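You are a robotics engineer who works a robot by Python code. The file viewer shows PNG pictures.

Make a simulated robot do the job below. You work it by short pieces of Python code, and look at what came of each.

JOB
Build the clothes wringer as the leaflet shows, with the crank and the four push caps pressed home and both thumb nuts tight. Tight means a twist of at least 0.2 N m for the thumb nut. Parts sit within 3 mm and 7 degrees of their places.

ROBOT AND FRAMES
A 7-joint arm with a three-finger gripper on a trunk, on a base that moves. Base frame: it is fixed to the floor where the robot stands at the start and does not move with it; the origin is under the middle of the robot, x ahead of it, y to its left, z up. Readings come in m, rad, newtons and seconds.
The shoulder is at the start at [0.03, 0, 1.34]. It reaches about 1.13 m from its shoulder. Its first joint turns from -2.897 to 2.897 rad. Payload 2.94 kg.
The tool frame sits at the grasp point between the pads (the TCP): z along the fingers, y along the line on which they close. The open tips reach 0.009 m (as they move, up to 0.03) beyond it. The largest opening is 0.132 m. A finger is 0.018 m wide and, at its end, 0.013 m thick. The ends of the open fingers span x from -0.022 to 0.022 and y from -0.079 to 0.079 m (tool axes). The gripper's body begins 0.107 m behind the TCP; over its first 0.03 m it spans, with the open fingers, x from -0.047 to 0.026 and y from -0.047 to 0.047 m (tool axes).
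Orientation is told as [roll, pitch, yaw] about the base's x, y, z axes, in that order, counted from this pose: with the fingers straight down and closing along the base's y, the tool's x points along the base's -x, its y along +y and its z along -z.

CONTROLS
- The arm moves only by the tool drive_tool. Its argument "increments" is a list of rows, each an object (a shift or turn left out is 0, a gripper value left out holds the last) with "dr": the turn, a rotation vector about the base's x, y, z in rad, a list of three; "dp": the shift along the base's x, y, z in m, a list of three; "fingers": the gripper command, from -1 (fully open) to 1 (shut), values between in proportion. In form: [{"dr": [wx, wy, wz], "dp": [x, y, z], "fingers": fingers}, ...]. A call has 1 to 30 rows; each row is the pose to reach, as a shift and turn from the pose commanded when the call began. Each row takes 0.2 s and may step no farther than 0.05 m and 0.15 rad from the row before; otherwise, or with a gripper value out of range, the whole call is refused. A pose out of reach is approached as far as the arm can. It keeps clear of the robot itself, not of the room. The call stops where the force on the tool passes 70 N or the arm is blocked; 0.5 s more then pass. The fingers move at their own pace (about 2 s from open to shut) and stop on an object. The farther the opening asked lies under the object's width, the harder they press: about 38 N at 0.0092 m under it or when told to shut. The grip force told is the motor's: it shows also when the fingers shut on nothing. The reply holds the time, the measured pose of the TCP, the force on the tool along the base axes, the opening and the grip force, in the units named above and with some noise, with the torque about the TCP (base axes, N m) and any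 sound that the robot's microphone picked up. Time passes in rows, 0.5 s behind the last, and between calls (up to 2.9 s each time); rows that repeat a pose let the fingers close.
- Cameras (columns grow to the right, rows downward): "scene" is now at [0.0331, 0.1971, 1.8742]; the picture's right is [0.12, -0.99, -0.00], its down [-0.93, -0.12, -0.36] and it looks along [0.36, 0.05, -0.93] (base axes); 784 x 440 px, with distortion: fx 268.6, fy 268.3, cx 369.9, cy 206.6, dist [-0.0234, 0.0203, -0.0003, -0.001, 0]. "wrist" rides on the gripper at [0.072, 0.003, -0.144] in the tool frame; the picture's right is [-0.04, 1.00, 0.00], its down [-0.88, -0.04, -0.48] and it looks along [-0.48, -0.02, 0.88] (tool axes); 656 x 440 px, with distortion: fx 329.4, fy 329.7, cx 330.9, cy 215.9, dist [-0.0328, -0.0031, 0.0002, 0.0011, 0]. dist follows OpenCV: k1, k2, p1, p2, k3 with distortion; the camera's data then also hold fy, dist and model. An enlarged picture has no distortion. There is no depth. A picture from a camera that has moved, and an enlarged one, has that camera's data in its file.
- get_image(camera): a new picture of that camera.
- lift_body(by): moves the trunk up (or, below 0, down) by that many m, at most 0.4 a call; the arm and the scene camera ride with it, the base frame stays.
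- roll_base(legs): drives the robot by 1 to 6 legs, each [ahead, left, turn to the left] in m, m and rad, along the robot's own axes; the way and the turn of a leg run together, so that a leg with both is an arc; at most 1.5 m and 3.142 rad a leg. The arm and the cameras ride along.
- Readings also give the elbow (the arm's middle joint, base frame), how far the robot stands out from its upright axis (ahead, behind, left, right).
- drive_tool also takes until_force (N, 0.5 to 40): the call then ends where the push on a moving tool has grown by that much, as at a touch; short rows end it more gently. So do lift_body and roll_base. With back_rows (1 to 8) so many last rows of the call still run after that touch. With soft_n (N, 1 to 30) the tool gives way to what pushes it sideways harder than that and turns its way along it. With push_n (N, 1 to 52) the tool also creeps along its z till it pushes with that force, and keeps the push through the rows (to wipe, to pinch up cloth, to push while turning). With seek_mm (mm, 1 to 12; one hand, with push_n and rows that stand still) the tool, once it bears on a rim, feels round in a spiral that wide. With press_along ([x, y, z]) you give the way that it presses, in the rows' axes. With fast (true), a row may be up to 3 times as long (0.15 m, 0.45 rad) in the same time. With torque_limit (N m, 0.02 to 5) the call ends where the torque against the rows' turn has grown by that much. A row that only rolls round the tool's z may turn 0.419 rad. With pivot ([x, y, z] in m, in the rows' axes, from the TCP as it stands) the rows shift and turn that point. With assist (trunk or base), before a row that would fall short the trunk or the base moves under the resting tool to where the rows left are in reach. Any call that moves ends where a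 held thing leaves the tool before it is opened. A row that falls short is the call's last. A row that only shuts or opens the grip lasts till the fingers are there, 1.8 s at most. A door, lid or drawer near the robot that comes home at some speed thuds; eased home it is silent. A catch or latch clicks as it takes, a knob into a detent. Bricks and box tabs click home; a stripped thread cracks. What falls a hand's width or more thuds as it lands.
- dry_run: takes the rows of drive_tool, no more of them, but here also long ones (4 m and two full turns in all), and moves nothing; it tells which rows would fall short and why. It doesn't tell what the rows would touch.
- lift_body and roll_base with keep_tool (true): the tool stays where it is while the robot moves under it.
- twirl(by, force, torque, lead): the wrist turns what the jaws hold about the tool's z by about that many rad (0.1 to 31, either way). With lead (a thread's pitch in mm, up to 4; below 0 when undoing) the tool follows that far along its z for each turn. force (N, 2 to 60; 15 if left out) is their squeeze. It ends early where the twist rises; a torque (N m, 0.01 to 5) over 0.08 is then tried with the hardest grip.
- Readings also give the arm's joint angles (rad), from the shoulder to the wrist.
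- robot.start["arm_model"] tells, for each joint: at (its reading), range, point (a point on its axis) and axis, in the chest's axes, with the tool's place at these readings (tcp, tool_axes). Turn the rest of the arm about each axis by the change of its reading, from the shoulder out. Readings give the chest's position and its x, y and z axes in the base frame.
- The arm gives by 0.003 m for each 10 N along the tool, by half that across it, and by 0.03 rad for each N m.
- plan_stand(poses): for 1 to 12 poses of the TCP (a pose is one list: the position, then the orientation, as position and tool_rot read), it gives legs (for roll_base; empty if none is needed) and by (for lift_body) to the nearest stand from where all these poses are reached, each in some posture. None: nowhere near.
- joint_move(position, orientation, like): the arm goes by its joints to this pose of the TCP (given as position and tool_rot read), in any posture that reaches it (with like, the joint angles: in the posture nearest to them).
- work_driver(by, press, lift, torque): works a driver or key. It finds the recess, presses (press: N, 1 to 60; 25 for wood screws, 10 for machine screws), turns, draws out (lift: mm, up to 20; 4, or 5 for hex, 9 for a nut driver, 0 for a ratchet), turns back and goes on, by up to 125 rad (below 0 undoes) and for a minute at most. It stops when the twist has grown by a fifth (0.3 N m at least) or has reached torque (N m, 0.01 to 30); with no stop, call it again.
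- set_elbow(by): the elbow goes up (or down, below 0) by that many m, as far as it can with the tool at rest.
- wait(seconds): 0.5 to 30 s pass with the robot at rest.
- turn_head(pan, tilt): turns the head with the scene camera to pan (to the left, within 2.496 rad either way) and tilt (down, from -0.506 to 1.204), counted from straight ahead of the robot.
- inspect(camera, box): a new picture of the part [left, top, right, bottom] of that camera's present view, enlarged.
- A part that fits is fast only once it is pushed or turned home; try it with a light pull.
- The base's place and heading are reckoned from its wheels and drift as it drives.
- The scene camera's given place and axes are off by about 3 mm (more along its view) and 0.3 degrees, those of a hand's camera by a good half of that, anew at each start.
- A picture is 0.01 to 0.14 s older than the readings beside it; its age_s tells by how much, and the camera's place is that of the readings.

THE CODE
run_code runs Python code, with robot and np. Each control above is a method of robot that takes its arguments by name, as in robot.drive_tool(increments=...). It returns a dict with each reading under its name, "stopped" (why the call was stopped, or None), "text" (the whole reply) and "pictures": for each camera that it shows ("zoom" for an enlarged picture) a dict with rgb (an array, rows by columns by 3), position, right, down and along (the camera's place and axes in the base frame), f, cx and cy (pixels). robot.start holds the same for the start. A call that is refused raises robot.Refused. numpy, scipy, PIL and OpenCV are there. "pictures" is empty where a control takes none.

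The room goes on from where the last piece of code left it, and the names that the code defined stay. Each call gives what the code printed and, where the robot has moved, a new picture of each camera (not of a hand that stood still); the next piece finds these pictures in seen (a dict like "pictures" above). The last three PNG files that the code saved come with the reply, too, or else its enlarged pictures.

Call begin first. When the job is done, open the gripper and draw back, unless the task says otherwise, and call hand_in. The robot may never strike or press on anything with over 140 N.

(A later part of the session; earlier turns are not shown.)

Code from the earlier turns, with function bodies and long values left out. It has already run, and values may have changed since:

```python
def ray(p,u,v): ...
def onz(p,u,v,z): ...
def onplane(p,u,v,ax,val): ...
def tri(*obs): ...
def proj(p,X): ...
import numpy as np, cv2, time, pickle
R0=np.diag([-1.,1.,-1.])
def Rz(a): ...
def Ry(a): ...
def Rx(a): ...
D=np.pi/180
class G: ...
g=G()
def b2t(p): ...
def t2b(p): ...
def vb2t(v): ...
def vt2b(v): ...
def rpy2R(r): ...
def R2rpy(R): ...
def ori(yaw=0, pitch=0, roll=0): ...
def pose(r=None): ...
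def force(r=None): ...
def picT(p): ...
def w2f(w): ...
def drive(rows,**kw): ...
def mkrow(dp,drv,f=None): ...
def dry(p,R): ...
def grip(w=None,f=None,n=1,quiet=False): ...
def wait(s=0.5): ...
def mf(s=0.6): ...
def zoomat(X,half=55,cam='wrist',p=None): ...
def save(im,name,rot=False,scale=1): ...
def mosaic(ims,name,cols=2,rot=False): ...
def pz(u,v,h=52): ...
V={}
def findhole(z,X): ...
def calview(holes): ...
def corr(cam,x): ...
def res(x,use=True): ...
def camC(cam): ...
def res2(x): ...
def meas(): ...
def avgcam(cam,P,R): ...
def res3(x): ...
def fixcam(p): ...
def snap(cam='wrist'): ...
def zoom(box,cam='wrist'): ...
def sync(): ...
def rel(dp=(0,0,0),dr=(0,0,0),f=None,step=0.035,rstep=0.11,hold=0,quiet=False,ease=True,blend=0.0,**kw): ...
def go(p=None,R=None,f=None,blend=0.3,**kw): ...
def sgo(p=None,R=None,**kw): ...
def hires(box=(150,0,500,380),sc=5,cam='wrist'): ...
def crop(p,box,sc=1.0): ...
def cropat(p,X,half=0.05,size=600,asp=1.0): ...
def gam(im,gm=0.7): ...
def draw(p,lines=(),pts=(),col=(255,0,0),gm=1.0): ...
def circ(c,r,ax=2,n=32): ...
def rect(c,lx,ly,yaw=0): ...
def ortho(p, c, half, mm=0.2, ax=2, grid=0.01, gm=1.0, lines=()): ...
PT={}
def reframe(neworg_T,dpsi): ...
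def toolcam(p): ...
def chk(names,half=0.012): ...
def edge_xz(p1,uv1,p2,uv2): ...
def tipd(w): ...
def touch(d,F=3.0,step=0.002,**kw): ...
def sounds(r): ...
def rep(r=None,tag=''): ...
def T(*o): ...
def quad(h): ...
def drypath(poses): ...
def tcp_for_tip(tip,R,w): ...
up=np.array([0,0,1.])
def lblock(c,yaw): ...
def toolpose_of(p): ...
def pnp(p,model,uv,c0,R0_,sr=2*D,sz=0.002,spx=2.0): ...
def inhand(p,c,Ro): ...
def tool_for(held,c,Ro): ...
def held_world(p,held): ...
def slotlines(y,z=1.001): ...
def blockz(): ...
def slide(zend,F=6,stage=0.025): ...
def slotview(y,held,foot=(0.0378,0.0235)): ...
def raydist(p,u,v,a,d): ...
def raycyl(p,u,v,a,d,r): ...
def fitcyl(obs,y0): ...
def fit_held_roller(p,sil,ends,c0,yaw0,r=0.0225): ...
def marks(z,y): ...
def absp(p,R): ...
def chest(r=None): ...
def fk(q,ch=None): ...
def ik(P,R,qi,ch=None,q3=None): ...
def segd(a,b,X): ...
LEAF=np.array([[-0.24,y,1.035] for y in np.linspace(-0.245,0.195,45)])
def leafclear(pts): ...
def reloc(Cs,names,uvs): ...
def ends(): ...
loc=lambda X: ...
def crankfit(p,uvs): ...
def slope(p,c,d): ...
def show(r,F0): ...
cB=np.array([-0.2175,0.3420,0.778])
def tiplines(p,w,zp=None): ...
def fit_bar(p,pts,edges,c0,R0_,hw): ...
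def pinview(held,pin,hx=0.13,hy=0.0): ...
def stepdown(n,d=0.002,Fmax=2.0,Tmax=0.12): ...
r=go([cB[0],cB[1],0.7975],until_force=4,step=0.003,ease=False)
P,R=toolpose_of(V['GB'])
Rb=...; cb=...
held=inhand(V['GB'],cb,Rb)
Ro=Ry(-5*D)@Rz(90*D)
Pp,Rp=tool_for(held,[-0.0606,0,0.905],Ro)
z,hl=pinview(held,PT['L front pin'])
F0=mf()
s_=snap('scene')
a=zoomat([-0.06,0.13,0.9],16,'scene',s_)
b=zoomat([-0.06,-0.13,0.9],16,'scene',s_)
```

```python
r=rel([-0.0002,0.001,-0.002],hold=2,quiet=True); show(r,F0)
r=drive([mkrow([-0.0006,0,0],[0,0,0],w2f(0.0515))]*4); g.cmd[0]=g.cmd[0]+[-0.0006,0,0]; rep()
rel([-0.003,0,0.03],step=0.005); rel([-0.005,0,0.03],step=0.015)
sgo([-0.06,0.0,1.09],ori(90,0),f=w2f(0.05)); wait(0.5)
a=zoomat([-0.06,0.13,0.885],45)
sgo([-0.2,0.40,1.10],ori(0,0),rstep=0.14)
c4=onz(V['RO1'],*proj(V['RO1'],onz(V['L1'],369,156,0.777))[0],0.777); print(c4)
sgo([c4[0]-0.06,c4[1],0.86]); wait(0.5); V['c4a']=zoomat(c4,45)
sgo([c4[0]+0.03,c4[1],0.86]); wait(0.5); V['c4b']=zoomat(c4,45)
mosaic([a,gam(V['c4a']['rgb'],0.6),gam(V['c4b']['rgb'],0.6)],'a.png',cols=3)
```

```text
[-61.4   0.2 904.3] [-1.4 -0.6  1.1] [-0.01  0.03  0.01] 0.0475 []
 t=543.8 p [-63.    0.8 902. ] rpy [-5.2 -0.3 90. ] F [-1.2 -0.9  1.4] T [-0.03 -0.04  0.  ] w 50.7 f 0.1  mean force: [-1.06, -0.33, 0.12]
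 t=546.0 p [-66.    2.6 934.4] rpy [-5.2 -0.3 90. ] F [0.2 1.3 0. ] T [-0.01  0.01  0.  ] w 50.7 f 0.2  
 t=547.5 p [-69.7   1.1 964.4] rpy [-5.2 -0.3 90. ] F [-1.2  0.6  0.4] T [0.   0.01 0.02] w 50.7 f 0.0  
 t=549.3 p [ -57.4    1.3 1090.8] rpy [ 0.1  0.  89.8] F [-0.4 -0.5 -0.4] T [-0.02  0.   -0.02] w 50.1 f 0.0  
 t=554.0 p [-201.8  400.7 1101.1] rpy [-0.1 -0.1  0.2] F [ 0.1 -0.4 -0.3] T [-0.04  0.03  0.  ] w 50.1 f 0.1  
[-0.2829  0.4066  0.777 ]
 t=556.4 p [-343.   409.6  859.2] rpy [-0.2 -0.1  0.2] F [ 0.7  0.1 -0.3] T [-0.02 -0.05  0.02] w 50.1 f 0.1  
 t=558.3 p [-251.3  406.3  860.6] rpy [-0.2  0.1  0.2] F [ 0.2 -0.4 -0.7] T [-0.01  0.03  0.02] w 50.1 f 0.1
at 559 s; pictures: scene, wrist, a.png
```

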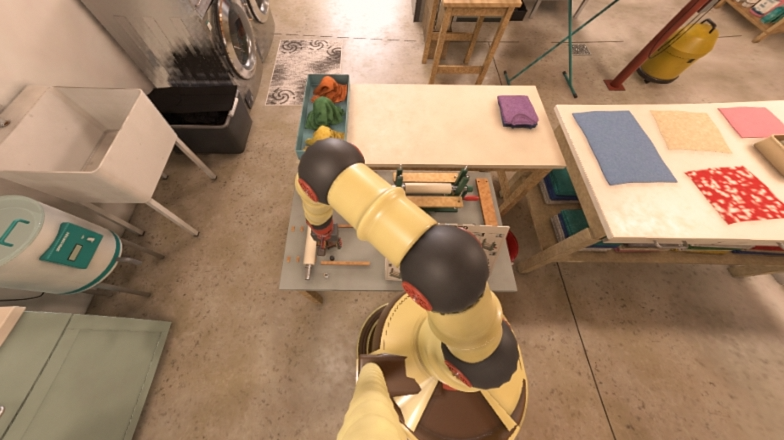

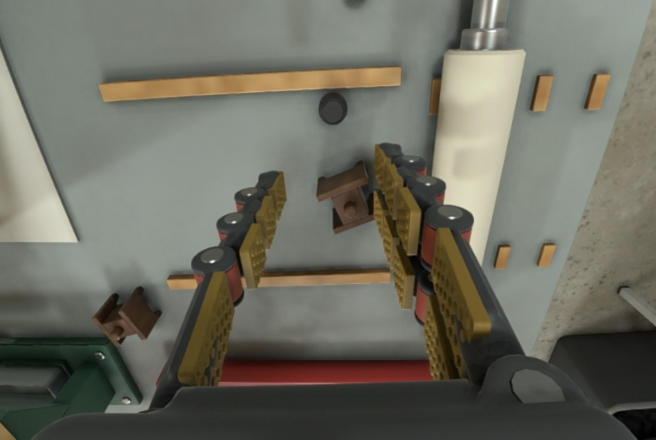

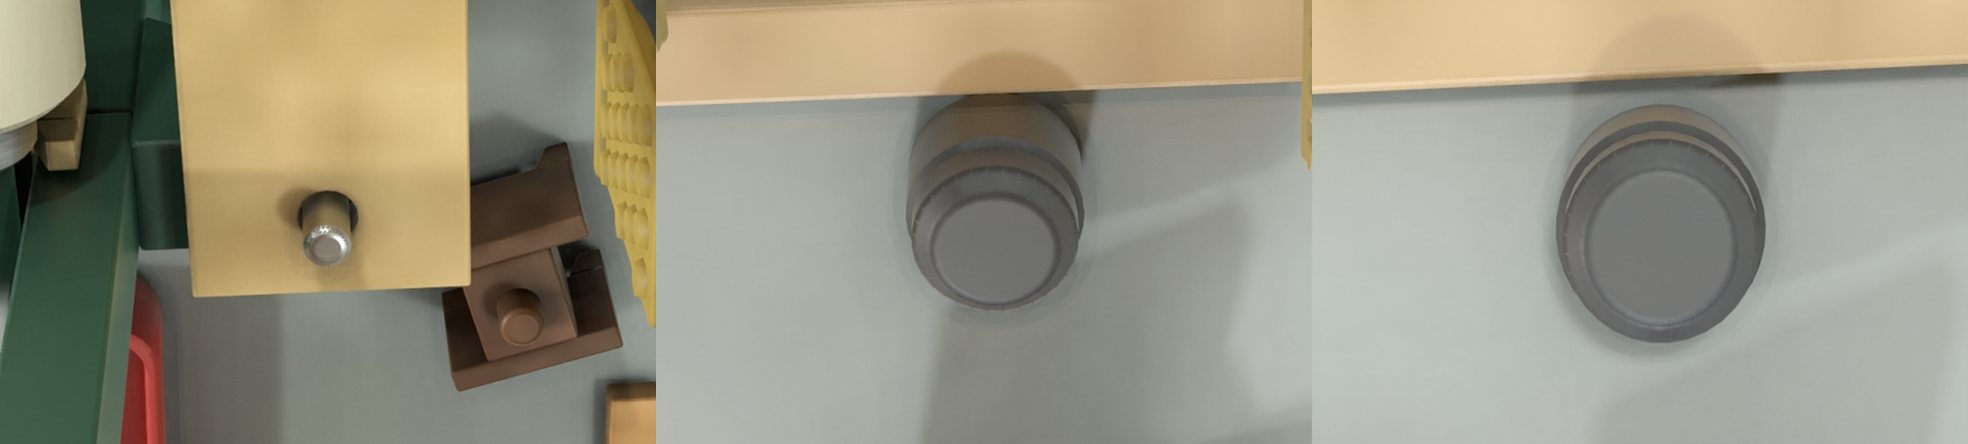

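```python
a,b=V['c4a'],V['c4b']
ct=T((a,339,251),(b,348,245))
print('strip edge',edge_xz(a,(200,98),b,(200,86)))
def capl(c,h=0.018):
    c=np.array([c[0],c[1],c[2]-h]); return [circ(c,0.0095),circ(c+0.0115*up,0.0095),circ(c+(h-0.002)*up,0.0085),circ(c+h*up,0.0065)]
c_=np.array([ct[0],ct[1],0.778])
mosaic([draw(a,capl(c_),gm=0.6),draw(b,capl(c_),gm=0.6)],'a.png')
```

```text
[-281.8  408.1  781.8] [0.11 0.11]
strip edge [-0.2944  0.3931  0.7688]
at 559 s; pictures: a.png
```

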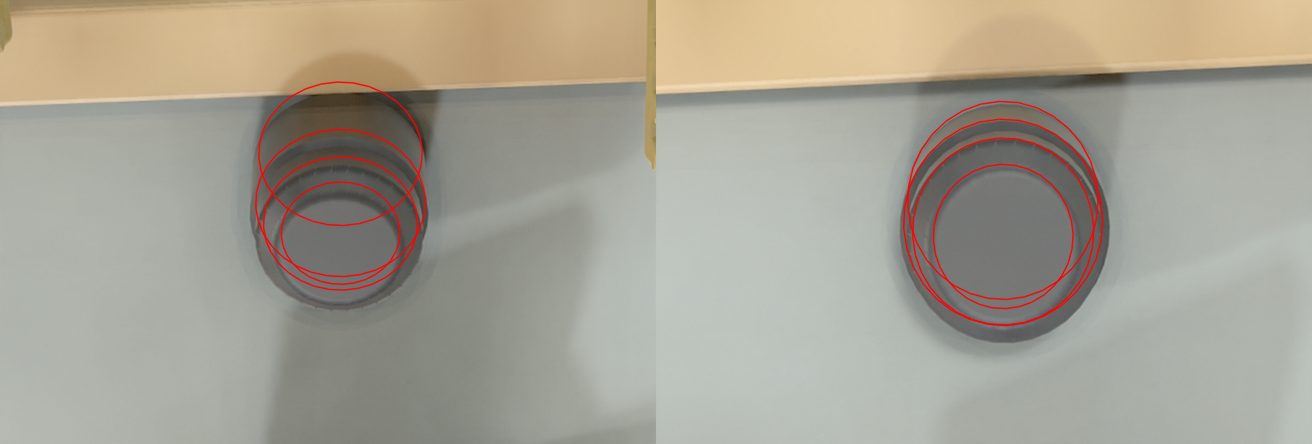

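```python
w=snap(); print('block corners',onz(w,362,160,0.762),onz(w,366,168,0.79),onz(w,318,178,0.762))
ct=onz(b,348,245,0.780); print(ct)
sgo([ct[0],ct[1],0.85],ori(20,0),f=w2f(0.032)); sgo([ct[0],ct[1],0.822],step=0.02); wait(0.5)
def capl(c,h=0.020):
    c=np.array([c[0],c[1],c[2]-h]); return [circ(c,0.010),circ(c+(h-0.002)*up,0.0093),circ(c+h*up,0.007)]
z=zoomat(ct,70); print(toolpose_of(z)[0]); save(draw(z,tiplines(z,0.032,0.78)+capl(ct),gm=0.6),'a.png',scale=1.5)
```

```text
block corners [-0.2408  0.4293  0.762 ] [-0.2446  0.4298  0.79  ] [-0.2273  0.3947  0.762 ]
[-0.2815  0.4082  0.78  ]
 t=560.5 p [-283.2  407.5  850.2] rpy [-0.3 -0.3 20. ] F [-0.3  0.3 -0.9] T [-0.01  0.01  0.01] w 31.7 f 0.0  
 t=561.3 p [-281.7  408.   820.1] rpy [ 0.  -0.1 19.9] F [-0.6 -0.7  0.3] T [ 0.04  0.05 -0.01] w 31.7 f 0.0  
[-0.2815  0.4082  0.8211]
at 562 s; pictures: scene, wrist, a.png
```

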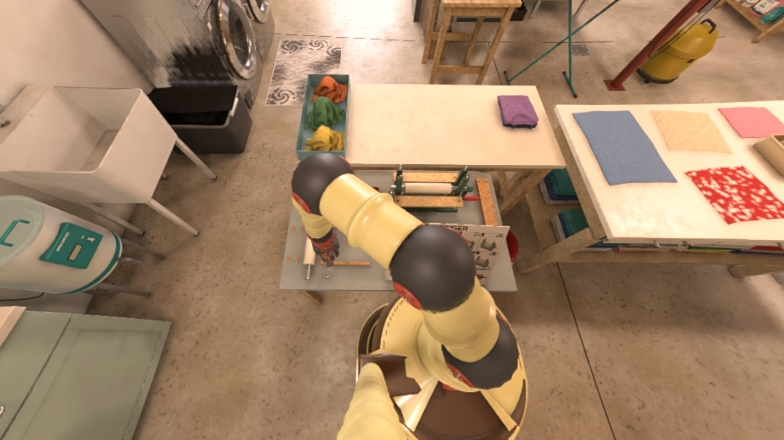

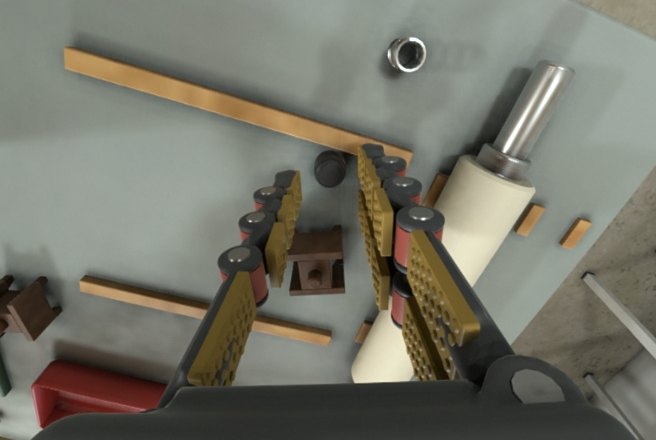

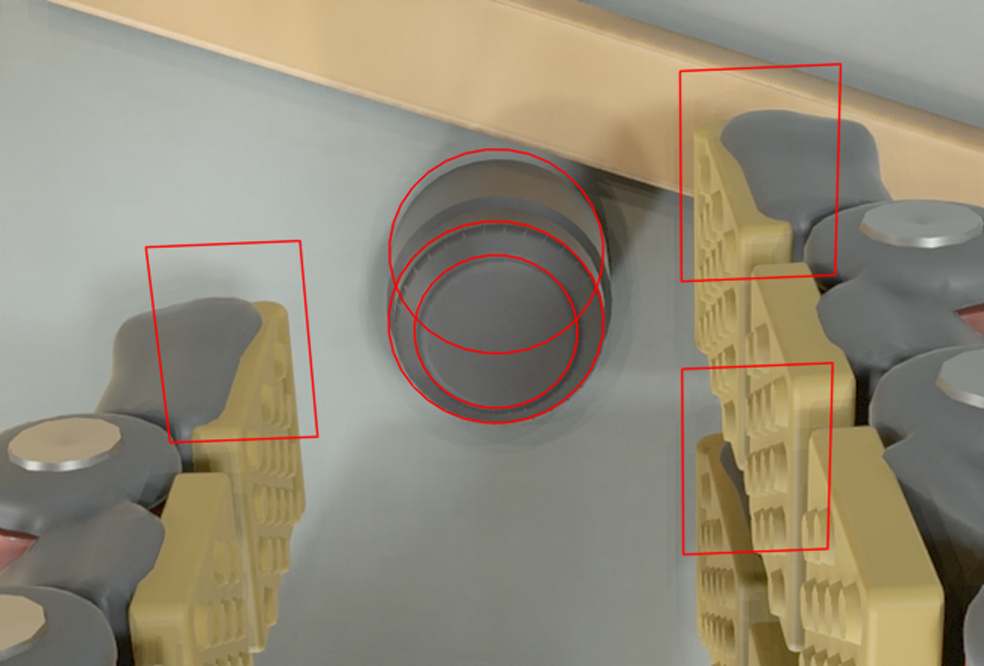

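```python
rel([0,0,-0.016],step=0.004,until_force=3,ease=False)
r=touch([0,0,-0.007],F=2.5,step=0.001)
if r['stopped']: rel([0,0,0.0007])
grip(0.006,n=2); Pgr=g.cmd[0].copy(); Pm,_=pose()
sgo(g.cmd[0]+0.04*up,step=0.012); wait(0.5)
P,_=pose(); z=zoomat(P-0.022*up,55); P,R=toolpose_of(z); c=P+(0.779-Pm[2])*up
V['Gc']=z; save(draw(z,capl(c,0.019),gm=0.6),'a.png',scale=1.5)
```

```text
t=563.0 p [-281.6  408.2  804.7] rpy [ 0.  -0.1 19.9] F [ 0.1  0.3 -0.1] T [-0.02  0.03  0.03] w 31.7 f 0.0  
 t=564.6 p [-282.3  407.3  799.3] rpy [ 0.  -0.2 19.9] F [ 0.3 -0.2  0.6] T [-0.02  0.03  0.  ] w 31.7 f 0.0  
 t=566.0 p [-281.7  407.2  796.5] rpy [-0.  -0.1 20. ] F [ 0.5 -0.4 -0.4] T [-0.03 -0.02  0.04] w 18.4 f 37.7  mean force: [-0.01, -0.23, 0.12]
 t=567.7 p [-281.7  407.8  837.5] rpy [-0.  -0.1 20. ] F [0.6 0.1 0.7] T [-0.01  0.03  0.  ] w 18.4 f 37.9
at 568 s; pictures: scene, wrist, a.png
```

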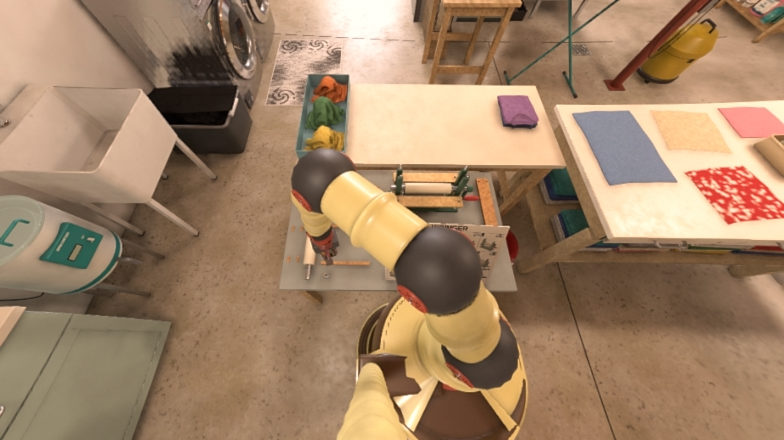

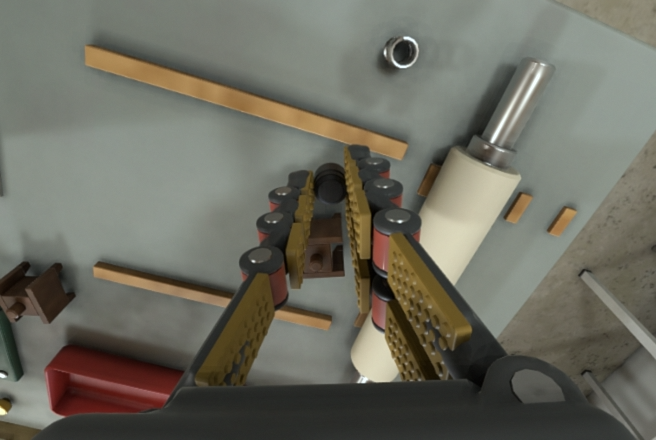

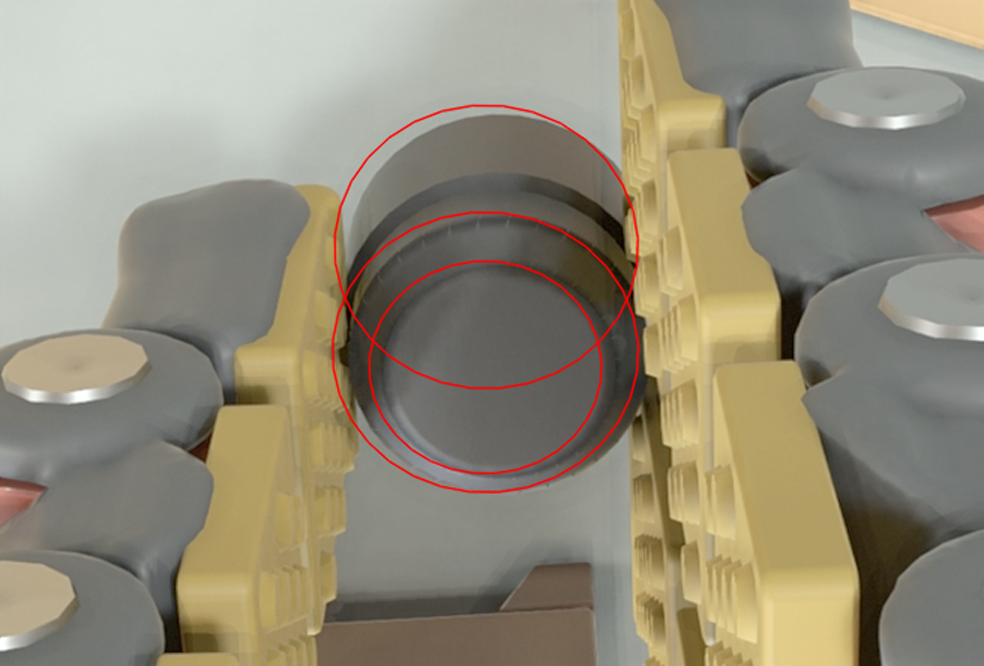

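```python
heldc=(np.array([0.0,0.0007,0.037]),R0.copy())
def cap_over(pin,yaw,h):
    R=ori(yaw,0); return np.array([pin[0],pin[1],pin[2]+h])-R@heldc[0],R
sgo([-0.26,0.40,1.10],step=0.035)
P_,R_=cap_over(PT['L front pin'],0,0.04)
sgo([P_[0],P_[1],1.10],R_); sgo(P_,step=0.025); wait(0.5)
def caplook(pin,name='a.png'):
    z=zoomat(pin+0.02*up,55); c,_=held_world(z,heldc); print('cap est',np.round(c*1000,1))
    save(draw(draw(z,[circ(pin,0.004),circ(pin,0.0025)]+slotlines(pin[1]),gm=0.7),[circ([c[0],c[1],pin[2]],0.0045)],col=(0,0,255)),name,scale=1.5); return z,c
z,c=caplook(PT['L front pin'])
```

```text
t=570.6 p [-260.6  398.4 1100.4] rpy [-0.  -0.1 20. ] F [ 0.6 -1.  -0.6] T [-0.01  0.01  0.01] w 18.4 f 38.1  
 t=573.5 p [ -59.6  130.5 1101. ] rpy [-0.1  0.1  0.1] F [-0.1 -0.2 -0.1] T [-0.01  0.    0.02] w 18.4 f 37.8  
 t=575.6 p [-58.8 129.7 968. ] rpy [-0.   0.1  0.1] F [ 0.3  0.1 -0.3] T [ 0.04 -0.04  0.01] w 18.4 f 37.8  
cap est [-59.1 129.8 930.6]
at 576 s; pictures: scene, wrist, a.png
```

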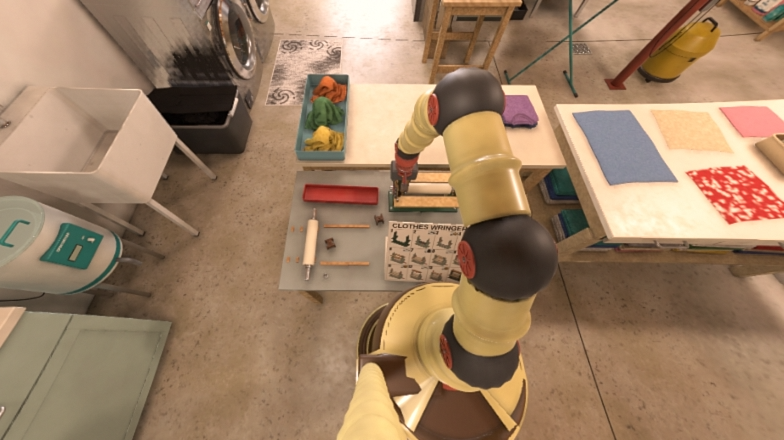

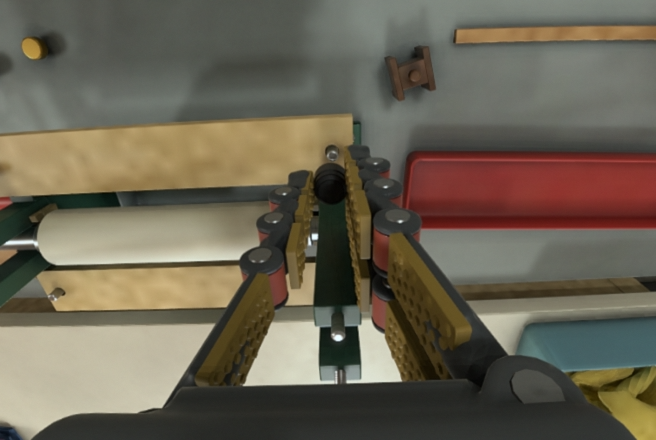

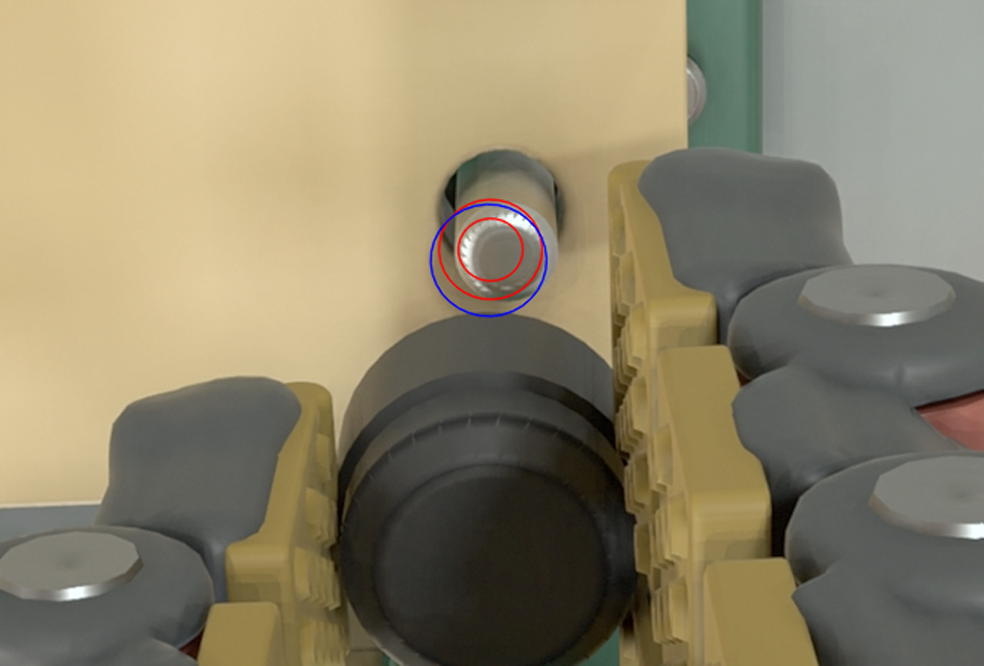

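```python
rel([-0.0003,0.0012,-0.036],step=0.008,quiet=True); F0=mf()
def press(n=12,d=0.002,Fmax=18):
    snapped=False
    for i in range(n):
        r=rel([0,0,-d],hold=2,quiet=True); P,F=show(r,F0)
        if 'heard' in r['text']: snapped=True
        if F[2]>Fmax or r['stopped']: break
    return snapped
print(press())
```

```text
[-59.2 128.8 930.5] [-0.2 -0.2 -0.2] [-0.03  0.    0.02] 0.0184 []
[-58.4 129.1 928.2] [-0.3 -0.   0.8] [-0.02  0.01  0.02] 0.0184 []
[-58.4 129.5 926.4] [-0.9  0.2  4. ] [ 0.    0.09 -0.01] 0.0184 []
[-60.  128.9 924.5] [-0.7  0.5 -0.2] [-0.01  0.    0.01] 0.0184 []
[-59.1 129.9 922.6] [-0.2 -0.1 -0.3] [ 0.01 -0.01  0.  ] 0.0184 []
[-59.9 128.7 921. ] [-0.4  0.2 -0.2] [ 0.04 -0.05  0.01] 0.0184 []
[-60.4 129.  920.6] [-1.8  1.2  3.3] [-0.05 -0.01 -0.02] 0.0184 ['heard: snap']
[-60.4 129.  920.5] [-2.8  0.7  6.6] [-0.03 -0.01  0.05] 0.0184 []
[-60.3 129.  920.5] [-5.1  0.7 12.6] [-0.09  0.13  0.  ] 0.0184 []
[-60.3 129.  920.5] [-5.8  0.  17.3] [-0.06  0.12 -0.02] 0.0184 []
[-60.2 129.  920.5] [-7.3 -0.3 22.6] [-0.07  0.2   0.01] 0.0184 []
True
at 586 s; pictures: scene, wrist
```

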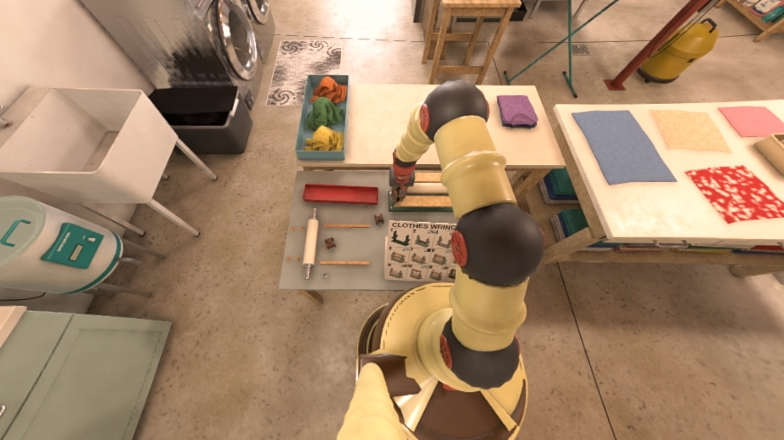

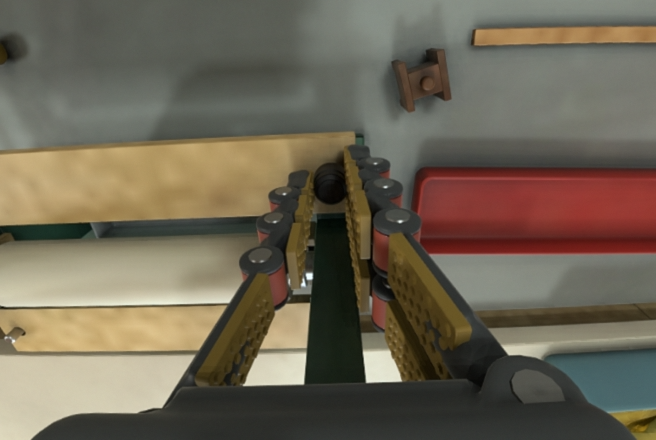

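```python
def pulltest(back):
    r=rel([0,0,back],hold=2,quiet=True); show(r,F0)
    r=rel([0,0,0.002],hold=2,quiet=True); P,F=show(r,F0)
    r=rel([0,0,-0.002],hold=1,quiet=True)
    return F
pulltest(0.0095)
grip(0.032,n=2); sync()
rel([0,0,0.03],step=0.01,quiet=True); sgo([-0.06,0.13,1.10])
sgo([-0.128,-0.221,1.10],ori(0,0)); 
s_=snap('scene'); a=zoomat([-0.06,0.13,0.885],16,'scene',s_); save(gam(a['rgb']),'a.png')
```

```text
[-60.3 129.  920.5] [-3.1  0.3  2. ] [-0.04  0.01 -0.02] 0.0184 []
[-60.3 129.  920.5] [ 0.2  0.5 -6.6] [-0.08 -0.01 -0.04] 0.0184 []
 t=589.9 p [-60.1 128.9 920.9] rpy [-0.2  0.2  0.2] F [-0.2 -0.5  0.3] T [ 0.05 -0.01 -0.01] w 32.0 f 0.0  mean force: [-0.56, 0.01, -0.49]
 t=593.2 p [ -59.4  129.2 1099.6] rpy [-0.2  0.2  0.2] F [-0.7 -0.1  0. ] T [-0.04 -0.01 -0.01] w 32.0 f 0.0  
 t=596.9 p [-127.2 -220.2 1099.4] rpy [ 0.2 -0.3 -0.2] F [-0.2  0.1  0.7] T [ 0.    0.02 -0.03] w 32.0 f 0.1
at 597 s; pictures: scene, wrist, a.png
```

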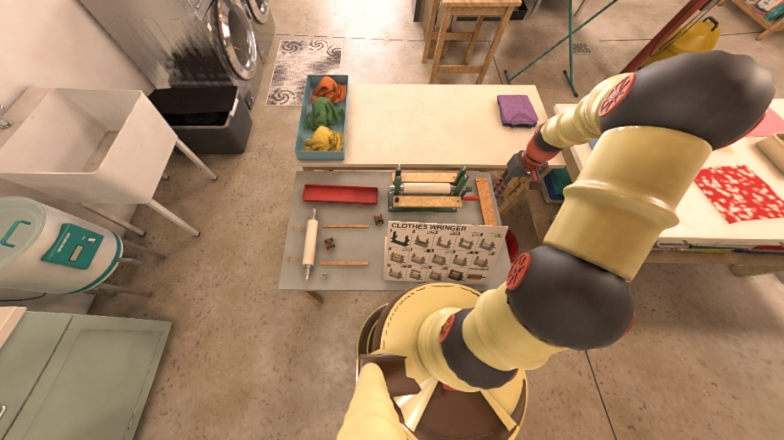

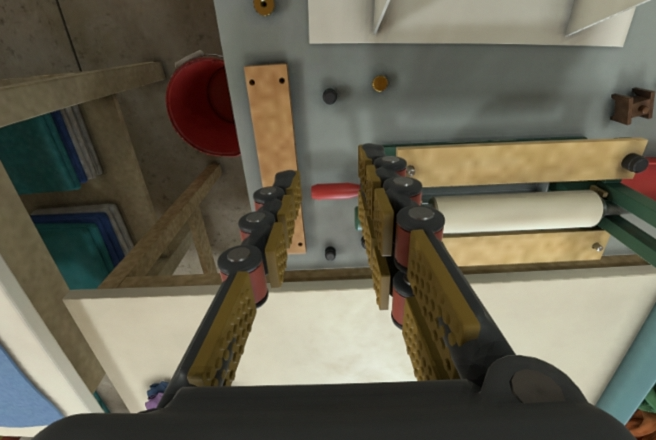

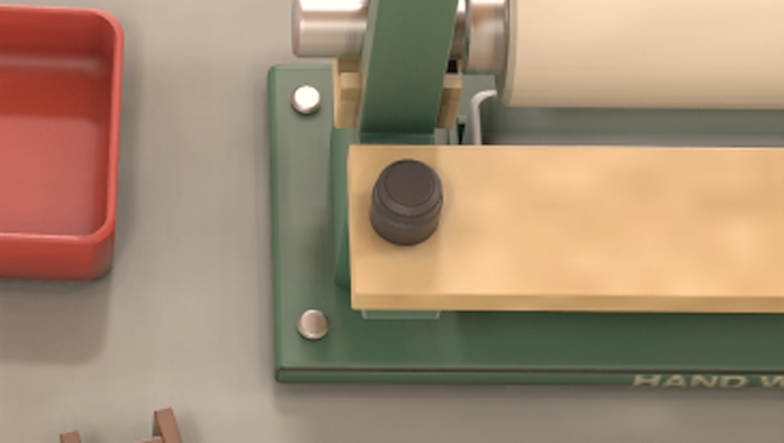

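```python
def findcap(z,c):
    gr=cv2.GaussianBlur(z['rgb'].astype(np.float32).max(2),(0,0),1.2)
    def hull(c):
        pts=np.vstack([circ([c[0],c[1],h],r) for h,r in[(0.760,0.010),(0.772,0.010),(0.777,0.0093),(0.779,0.007)]])
        return cv2.convexHull(proj(z,pts).astype(np.float32))[:,0]
    gy,gx=np.gradient(gr)
    from scipy.ndimage import map_coordinates
    def score(c):
        h=hull(c); n=np.roll(h,-1,0)-np.roll(h,1,0); n=np.stack([n[:,1],-n[:,0]],1); n/=np.linalg.norm(n,axis=1)[:,None]
        n*=np.sign(np.sum(n*(h-h.mean(0))))
        a=map_coordinates(gr,(h+3*n)[:,::-1].T,order=1,mode='nearest'); b=map_coordinates(gr,(h-3*n)[:,::-1].T,order=1,mode='nearest')
        return np.clip(a-b,-30,40).mean()
    best=np.array(c[:2],float)
    for rng,st in[(0.004,0.0004),(0.0004,0.0001)]:
        G_=[best+[i,j] for i in np.arange(-rng,rng+1e-9,st) for j in np.arange(-rng,rng+1e-9,st)]
        best=G_[int(np.argmax([score(q) for q in G_]))]
    return np.array([best[0],best[1],0.779])
def cap_hover(c,R):
    sgo(tcp_for_tip([c[0],c[1],0.80],R,0.032),R,step=0.02); wait(0.5)
    z=zoomat([c[0],c[1],0.775],55); cc=findcap(z,c); P,Rt=toolpose_of(z); tip=P+Rt[:,2]*tipd(0.032)
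    print('cap',np.round(cc*1000,1),'tip',np.round(tip*1000,1))
    save(draw(z,capl(cc,0.019),gm=0.6),'a.png'); return cc[:2]-tip[:2]
sgo([-0.12,-0.23,1.10],ori(90,0),rstep=0.14); sgo([-0.126,-0.222,0.88],step=0.025)
e=cap_hover(PT['cap near'],ori(90,0))
```

```text
t=600.0 p [-120.1 -229.8 1098.5] rpy [ 0.5 -0.3 89.7] F [-1.  -0.1  0. ] T [-0.01 -0.01 -0.04] w 32.0 f 0.1  
 t=602.8 p [-125.4 -220.4  881.8] rpy [ 0.4 -0.3 89.5] F [ 0.1 -0.  -0.6] T [ 0.02 -0.    0.02] w 32.0 f 0.0  
 t=604.3 p [-130.2 -220.9  830.2] rpy [ 0.1 -0.6 90. ] F [ 0.3  0.4 -0.1] T [ 0.    0.   -0.03] w 32.0 f 0.0  
cap [-127.9 -218.6  779. ] tip [-129.3 -220.1  800.9]
at 605 s; pictures: scene, wrist, a.png
```

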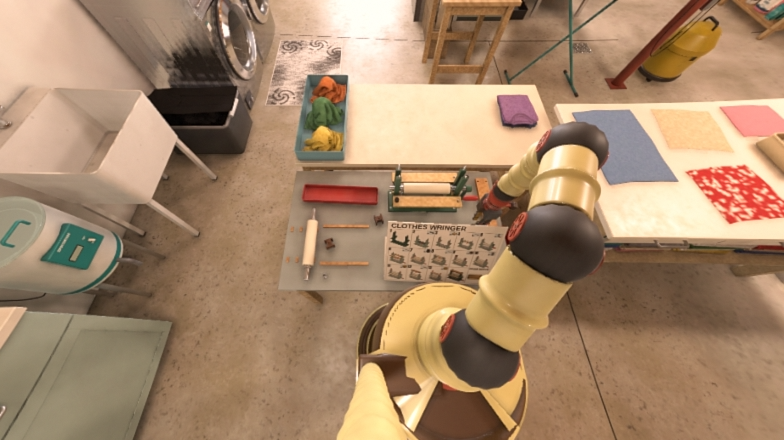

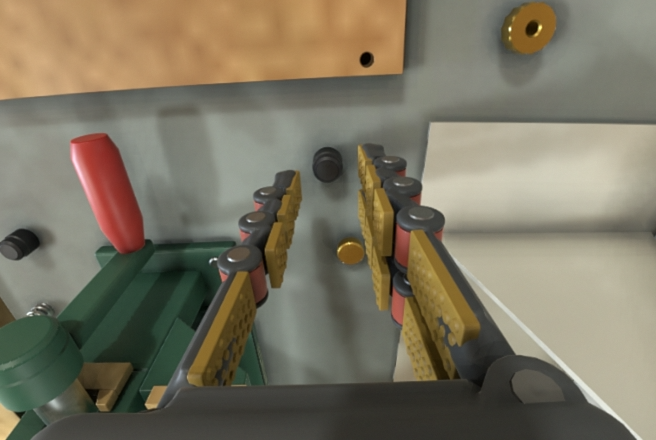

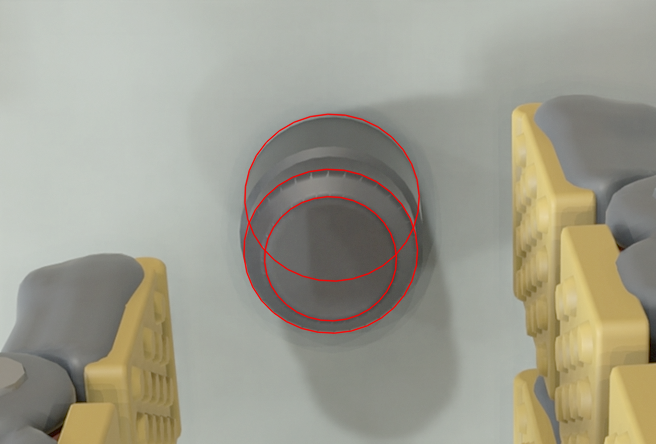

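```python
def cap_grab(e,zt=0.7675,lift=0.04):
    R=g.cmd[1]; tip=g.cmd[0]+R[:,2]*0.0295
    r=rel([e[0],e[1],0.787-tip[2]],step=0.005,quiet=True)
    r=rel([0,0,zt-0.787],step=0.004,until_force=3,ease=False,quiet=True)
    if r['stopped']: raise RuntimeError('touch')
    grip(0.006,n=2); sgo(g.cmd[0]+lift*up,step=0.012,quiet=True); wait(0.5)
    P,R=pose(); z=zoomat(P+0.022*R[:,2],55); c,_=held_world(z,heldc)
    return z,c
z,c=cap_grab(e); save(draw(z,capl(c+0.019*up,0.019),gm=0.6),'b.png')
sgo([-0.125,-0.222,1.10],step=0.03)
P_,R_=cap_over(PT['R front pin'],0,0.04)
sgo([P_[0],P_[1],1.10],R_,rstep=0.14); sgo(P_,step=0.025); wait(0.5)
z,c=caplook(PT['R front pin'])
```

```text
t=608.5 p [-127.9 -218.5  795.9] rpy [ 0.1 -0.1 90. ] F [ 0.2 -0.9  0.2] T [ 0.01 -0.04  0.01] w 18.7 f 38.0  mean force: [0.46, 0.07, 0.23]
 t=613.3 p [-124.8 -223.3 1101.2] rpy [ 0.1 -0.1 90. ] F [-0.5  1.7 -0.6] T [-0.01 -0.04 -0.03] w 18.7 f 37.5  
 t=616.3 p [ -60.8 -130.2 1100.4] rpy [-0.1  0.3  0.1] F [ 1.  -0.3  0.2] T [ 0.   -0.04  0.01] w 18.7 f 38.0  
 t=618.3 p [ -59.4 -130.2  968. ] rpy [-0.1  0.2  0.2] F [0.5 0.7 1. ] T [0.   0.01 0.  ] w 18.7 f 37.4  
cap est [ -59.6 -128.8  932. ]
at 619 s; pictures: scene, wrist, b.png, a.png
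```

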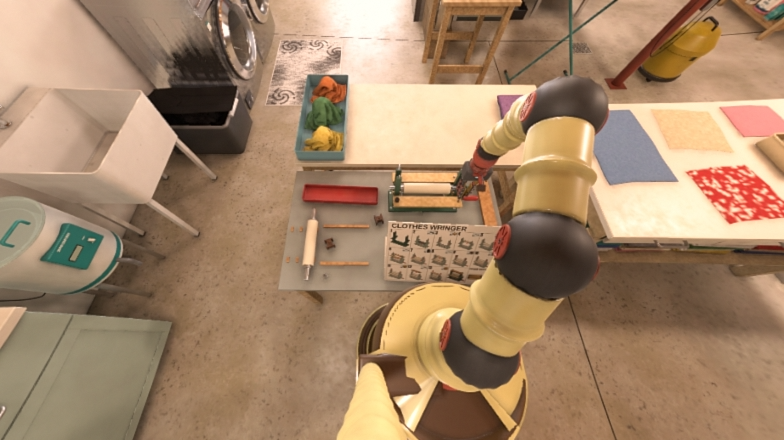

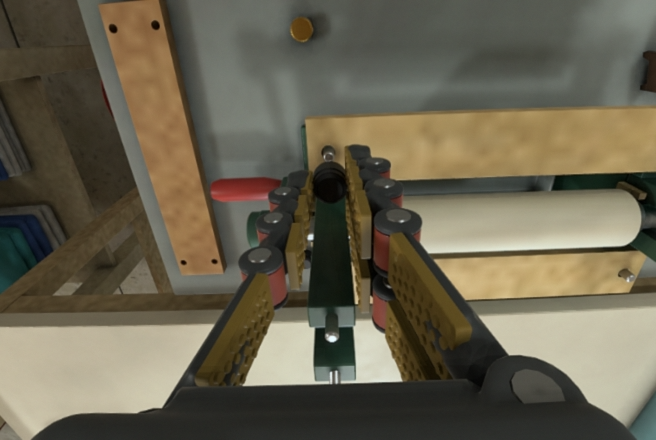

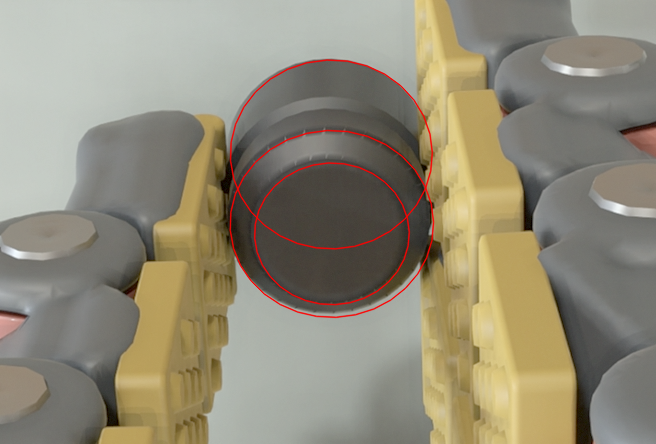

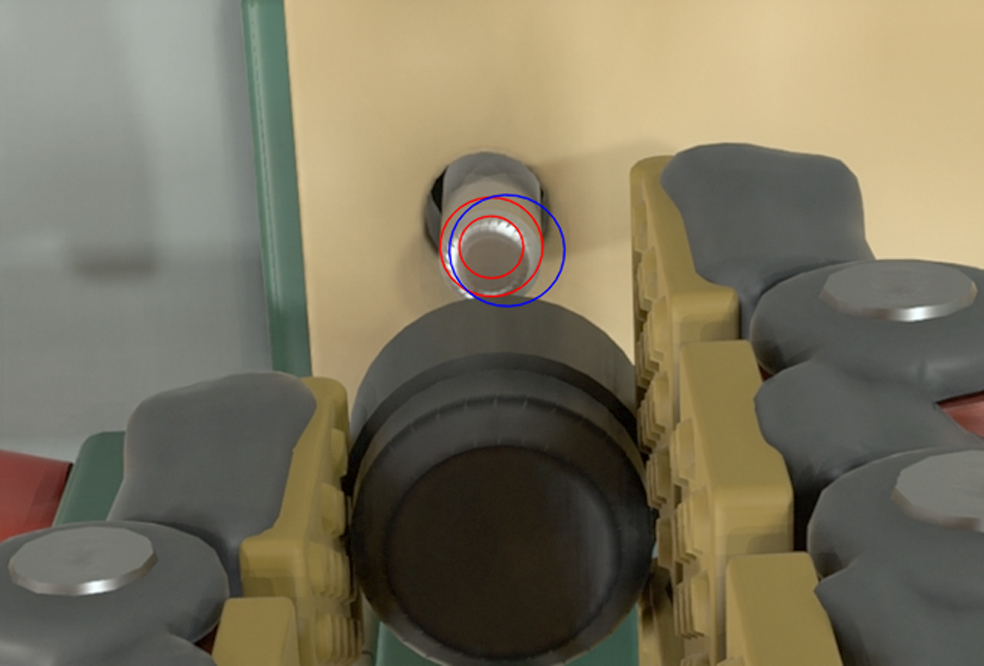

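```python
rel([0.0003,-0.0009,-0.037],step=0.008,quiet=True); F0=mf()
sn=press(Fmax=12); print(sn)
```

```text
[ -60.7 -132.2  929.3] [-0.1 -0.3 -0.1] [-0.02  0.   -0.01] 0.0187 []
[ -60.  -131.7  927. ] [0.7 0.4 1.4] [ 0.05  0.   -0.02] 0.0187 []
[ -59.9 -131.3  926.2] [1.1 1.4 3.3] [ 0.08 -0.01 -0.05] 0.0187 []
[ -58.5 -130.5  922.7] [1.9 2.1 1.2] [ 0.06 -0.05 -0.01] 0.0187 []
[ -58.8 -131.7  922.4] [2.3 2.4 1.3] [ 0.08 -0.06 -0.02] 0.0187 []
[ -59.3 -130.   921.3] [1.8 1.7 0.9] [ 0.08 -0.09 -0.03] 0.0187 []
[ -59.6 -132.2  919.3] [1.9 2.2 1.3] [ 0.09 -0.08 -0.05] 0.0187 []
[ -59.5 -132.2  919.3] [0.8 0.7 8. ] [0.01 0.05 0.01] 0.0187 []
[ -59.5 -132.2  919.3] [-1.   1.9 11.1] [0.01 0.07 0.03] 0.0187 ['heard: snap']
[ -59.5 -132.2  919.3] [-2.   2.2 17.4] [0.06 0.11 0.02] 0.0187 []
True
at 628 s; pictures: scene, wrist
```

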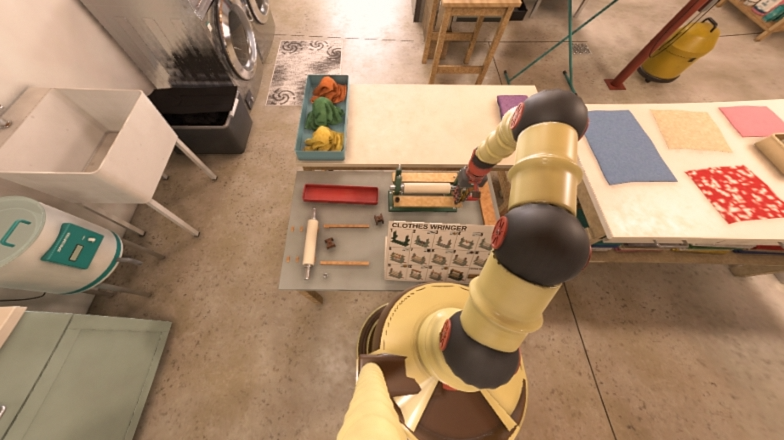

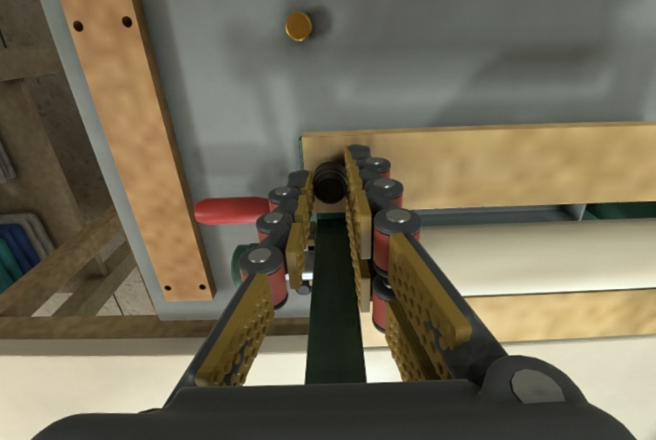

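```python
pulltest(0.0075)
grip(0.032,n=2); sync()
rel([0,0,0.03],step=0.01,quiet=True); sgo([-0.06,-0.13,1.10])
OBS=np.vstack([LEAF,[[0.02,0.13,1.032],[0.02,-0.13,1.032],[-0.02,0.13,1.014],[-0.02,-0.13,1.014]]])
def clear(q=None):
    pts=fk(g.last['joint angles'] if q is None else q)[2]
    return [round(min(segd(pts[i],pts[i+1],O) for i in range(2,6)),3) for O in (LEAF,OBS[-4:])]
c1=PT['cap far1']
sgo([c1[0]+0.005,c1[1]-0.005,1.10],ori(-90,0),rstep=0.14); sgo([c1[0]+0.003,c1[1]-0.003,0.90],step=0.025); print(clear())
e=cap_hover(c1,ori(-90,0)); print(clear())
```

```text
[ -58.5 -130.3  918. ] [1.6 1.2 1.5] [ 0.01 -0.06  0.  ] 0.0184 []
[ -58.6 -130.4  918. ] [ 5.3  2.3 -4.8] [ 0.03 -0.15  0.01] 0.0184 []
 t=632.0 p [ -58.5 -130.8  917.5] rpy [ 0.1 -0.1  0.2] F [-0.  -0.3  0. ] T [-0.06 -0.02 -0.02] w 32.6 f 0.1  mean force: [0.01, 0.61, 0.35]
 t=635.0 p [ -60.5 -128.8 1101. ] rpy [ 0.1 -0.1  0.2] F [-0.4  0.7  0.9] T [ 0.    0.01 -0.02] w 32.6 f 0.0  
 t=638.3 p [ 118.  -175.8 1100. ] rpy [ -0.7   0.2 -90. ] F [ 0.4  0.2 -0.7] T [ 0.03 -0.01  0.  ] w 32.6 f 0.1  
 t=640.9 p [ 115.4 -171.3  901.2] rpy [ -0.5   0.3 -90.4] F [0.1 0.4 0.6] T [-0.01  0.01 -0.01] w 32.6 f 0.0  
[np.float64(0.349), np.float64(0.124)]
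 t=642.6 p [ 113.3 -167.2  830.1] rpy [ -0.1   0.1 -89.9] F [ 0.3 -0.   0.6] T [ 0.    0.02 -0.02] w 32.6 f 0.0  
cap [ 113.7 -167.1  779. ] tip [ 113.2 -167.4  799.8]
[np.float64(0.305), np.float64(0.098)]
at 643 s; pictures: scene, wrist, a.png
```

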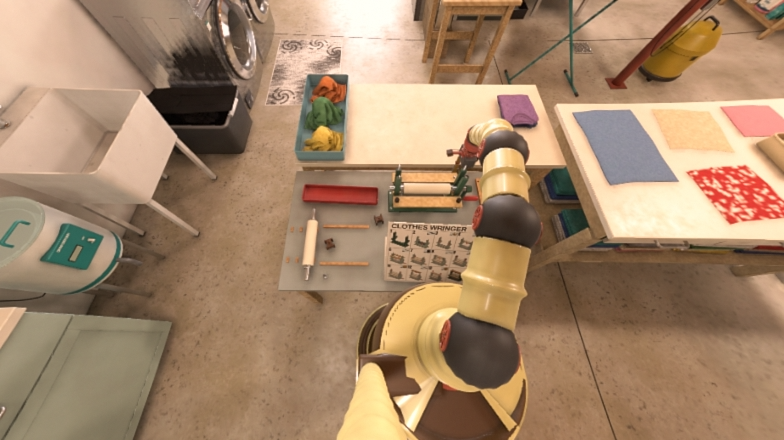

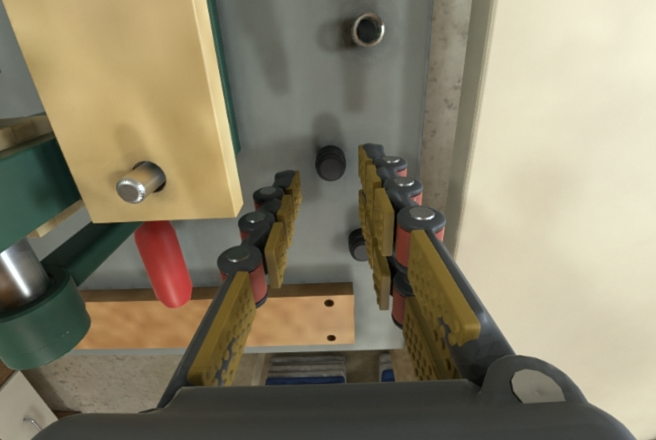

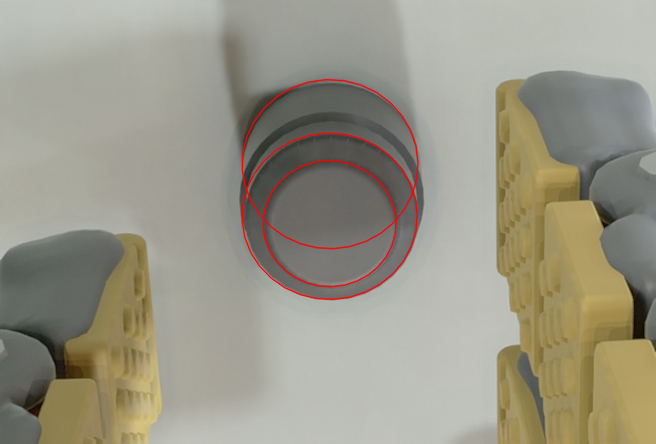

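```python
z,c=cap_grab(e); print(clear()); save(draw(z,capl(c+0.019*up,0.019),gm=0.6),'b.png')
sgo([0.117,-0.168,1.10],step=0.03)
P_,R_=cap_over(PT['L rear pin'],0,0.04)
sgo([P_[0],P_[1],1.10],ori(-35,0),rstep=0.14)
P2,R2_=cap_over(PT['L rear pin'],-35,0.075)
sgo(P2,R2_,step=0.025); wait(0.5)
z,c=caplook(PT['L rear pin'])
```

```text
t=647.4 p [ 114.4 -168.5  795.8] rpy [ -0.2   0.1 -89.9] F [-0.7 -0.2  0.4] T [-0.03 -0.03  0.  ] w 18.5 f 38.2  mean force: [0.12, 0.01, 0.07]
[np.float64(0.31), np.float64(0.099)]
 t=652.1 p [ 116.3 -168.1 1101. ] rpy [ -0.2   0.1 -89.9] F [ 0.4  0.4 -0.3] T [-0.02  0.    0.  ] w 18.5 f 38.2  
 t=655.4 p [  61.6  128.8 1099.3] rpy [  0.1  -0.2 -35.2] F [-0.1  0.   0.2] T [ 0.04  0.   -0.05] w 18.5 f 38.2  
 t=657.1 p [  59.9  131.5 1005. ] rpy [  0.1  -0.2 -35.2] F [ 0.9 -0.   0.1] T [ 0.02 -0.02 -0.03] w 18.5 f 37.8  
cap est [ 58.7 132.2 968.5]
at 658 s; pictures: scene, wrist, b.png, a.png
```

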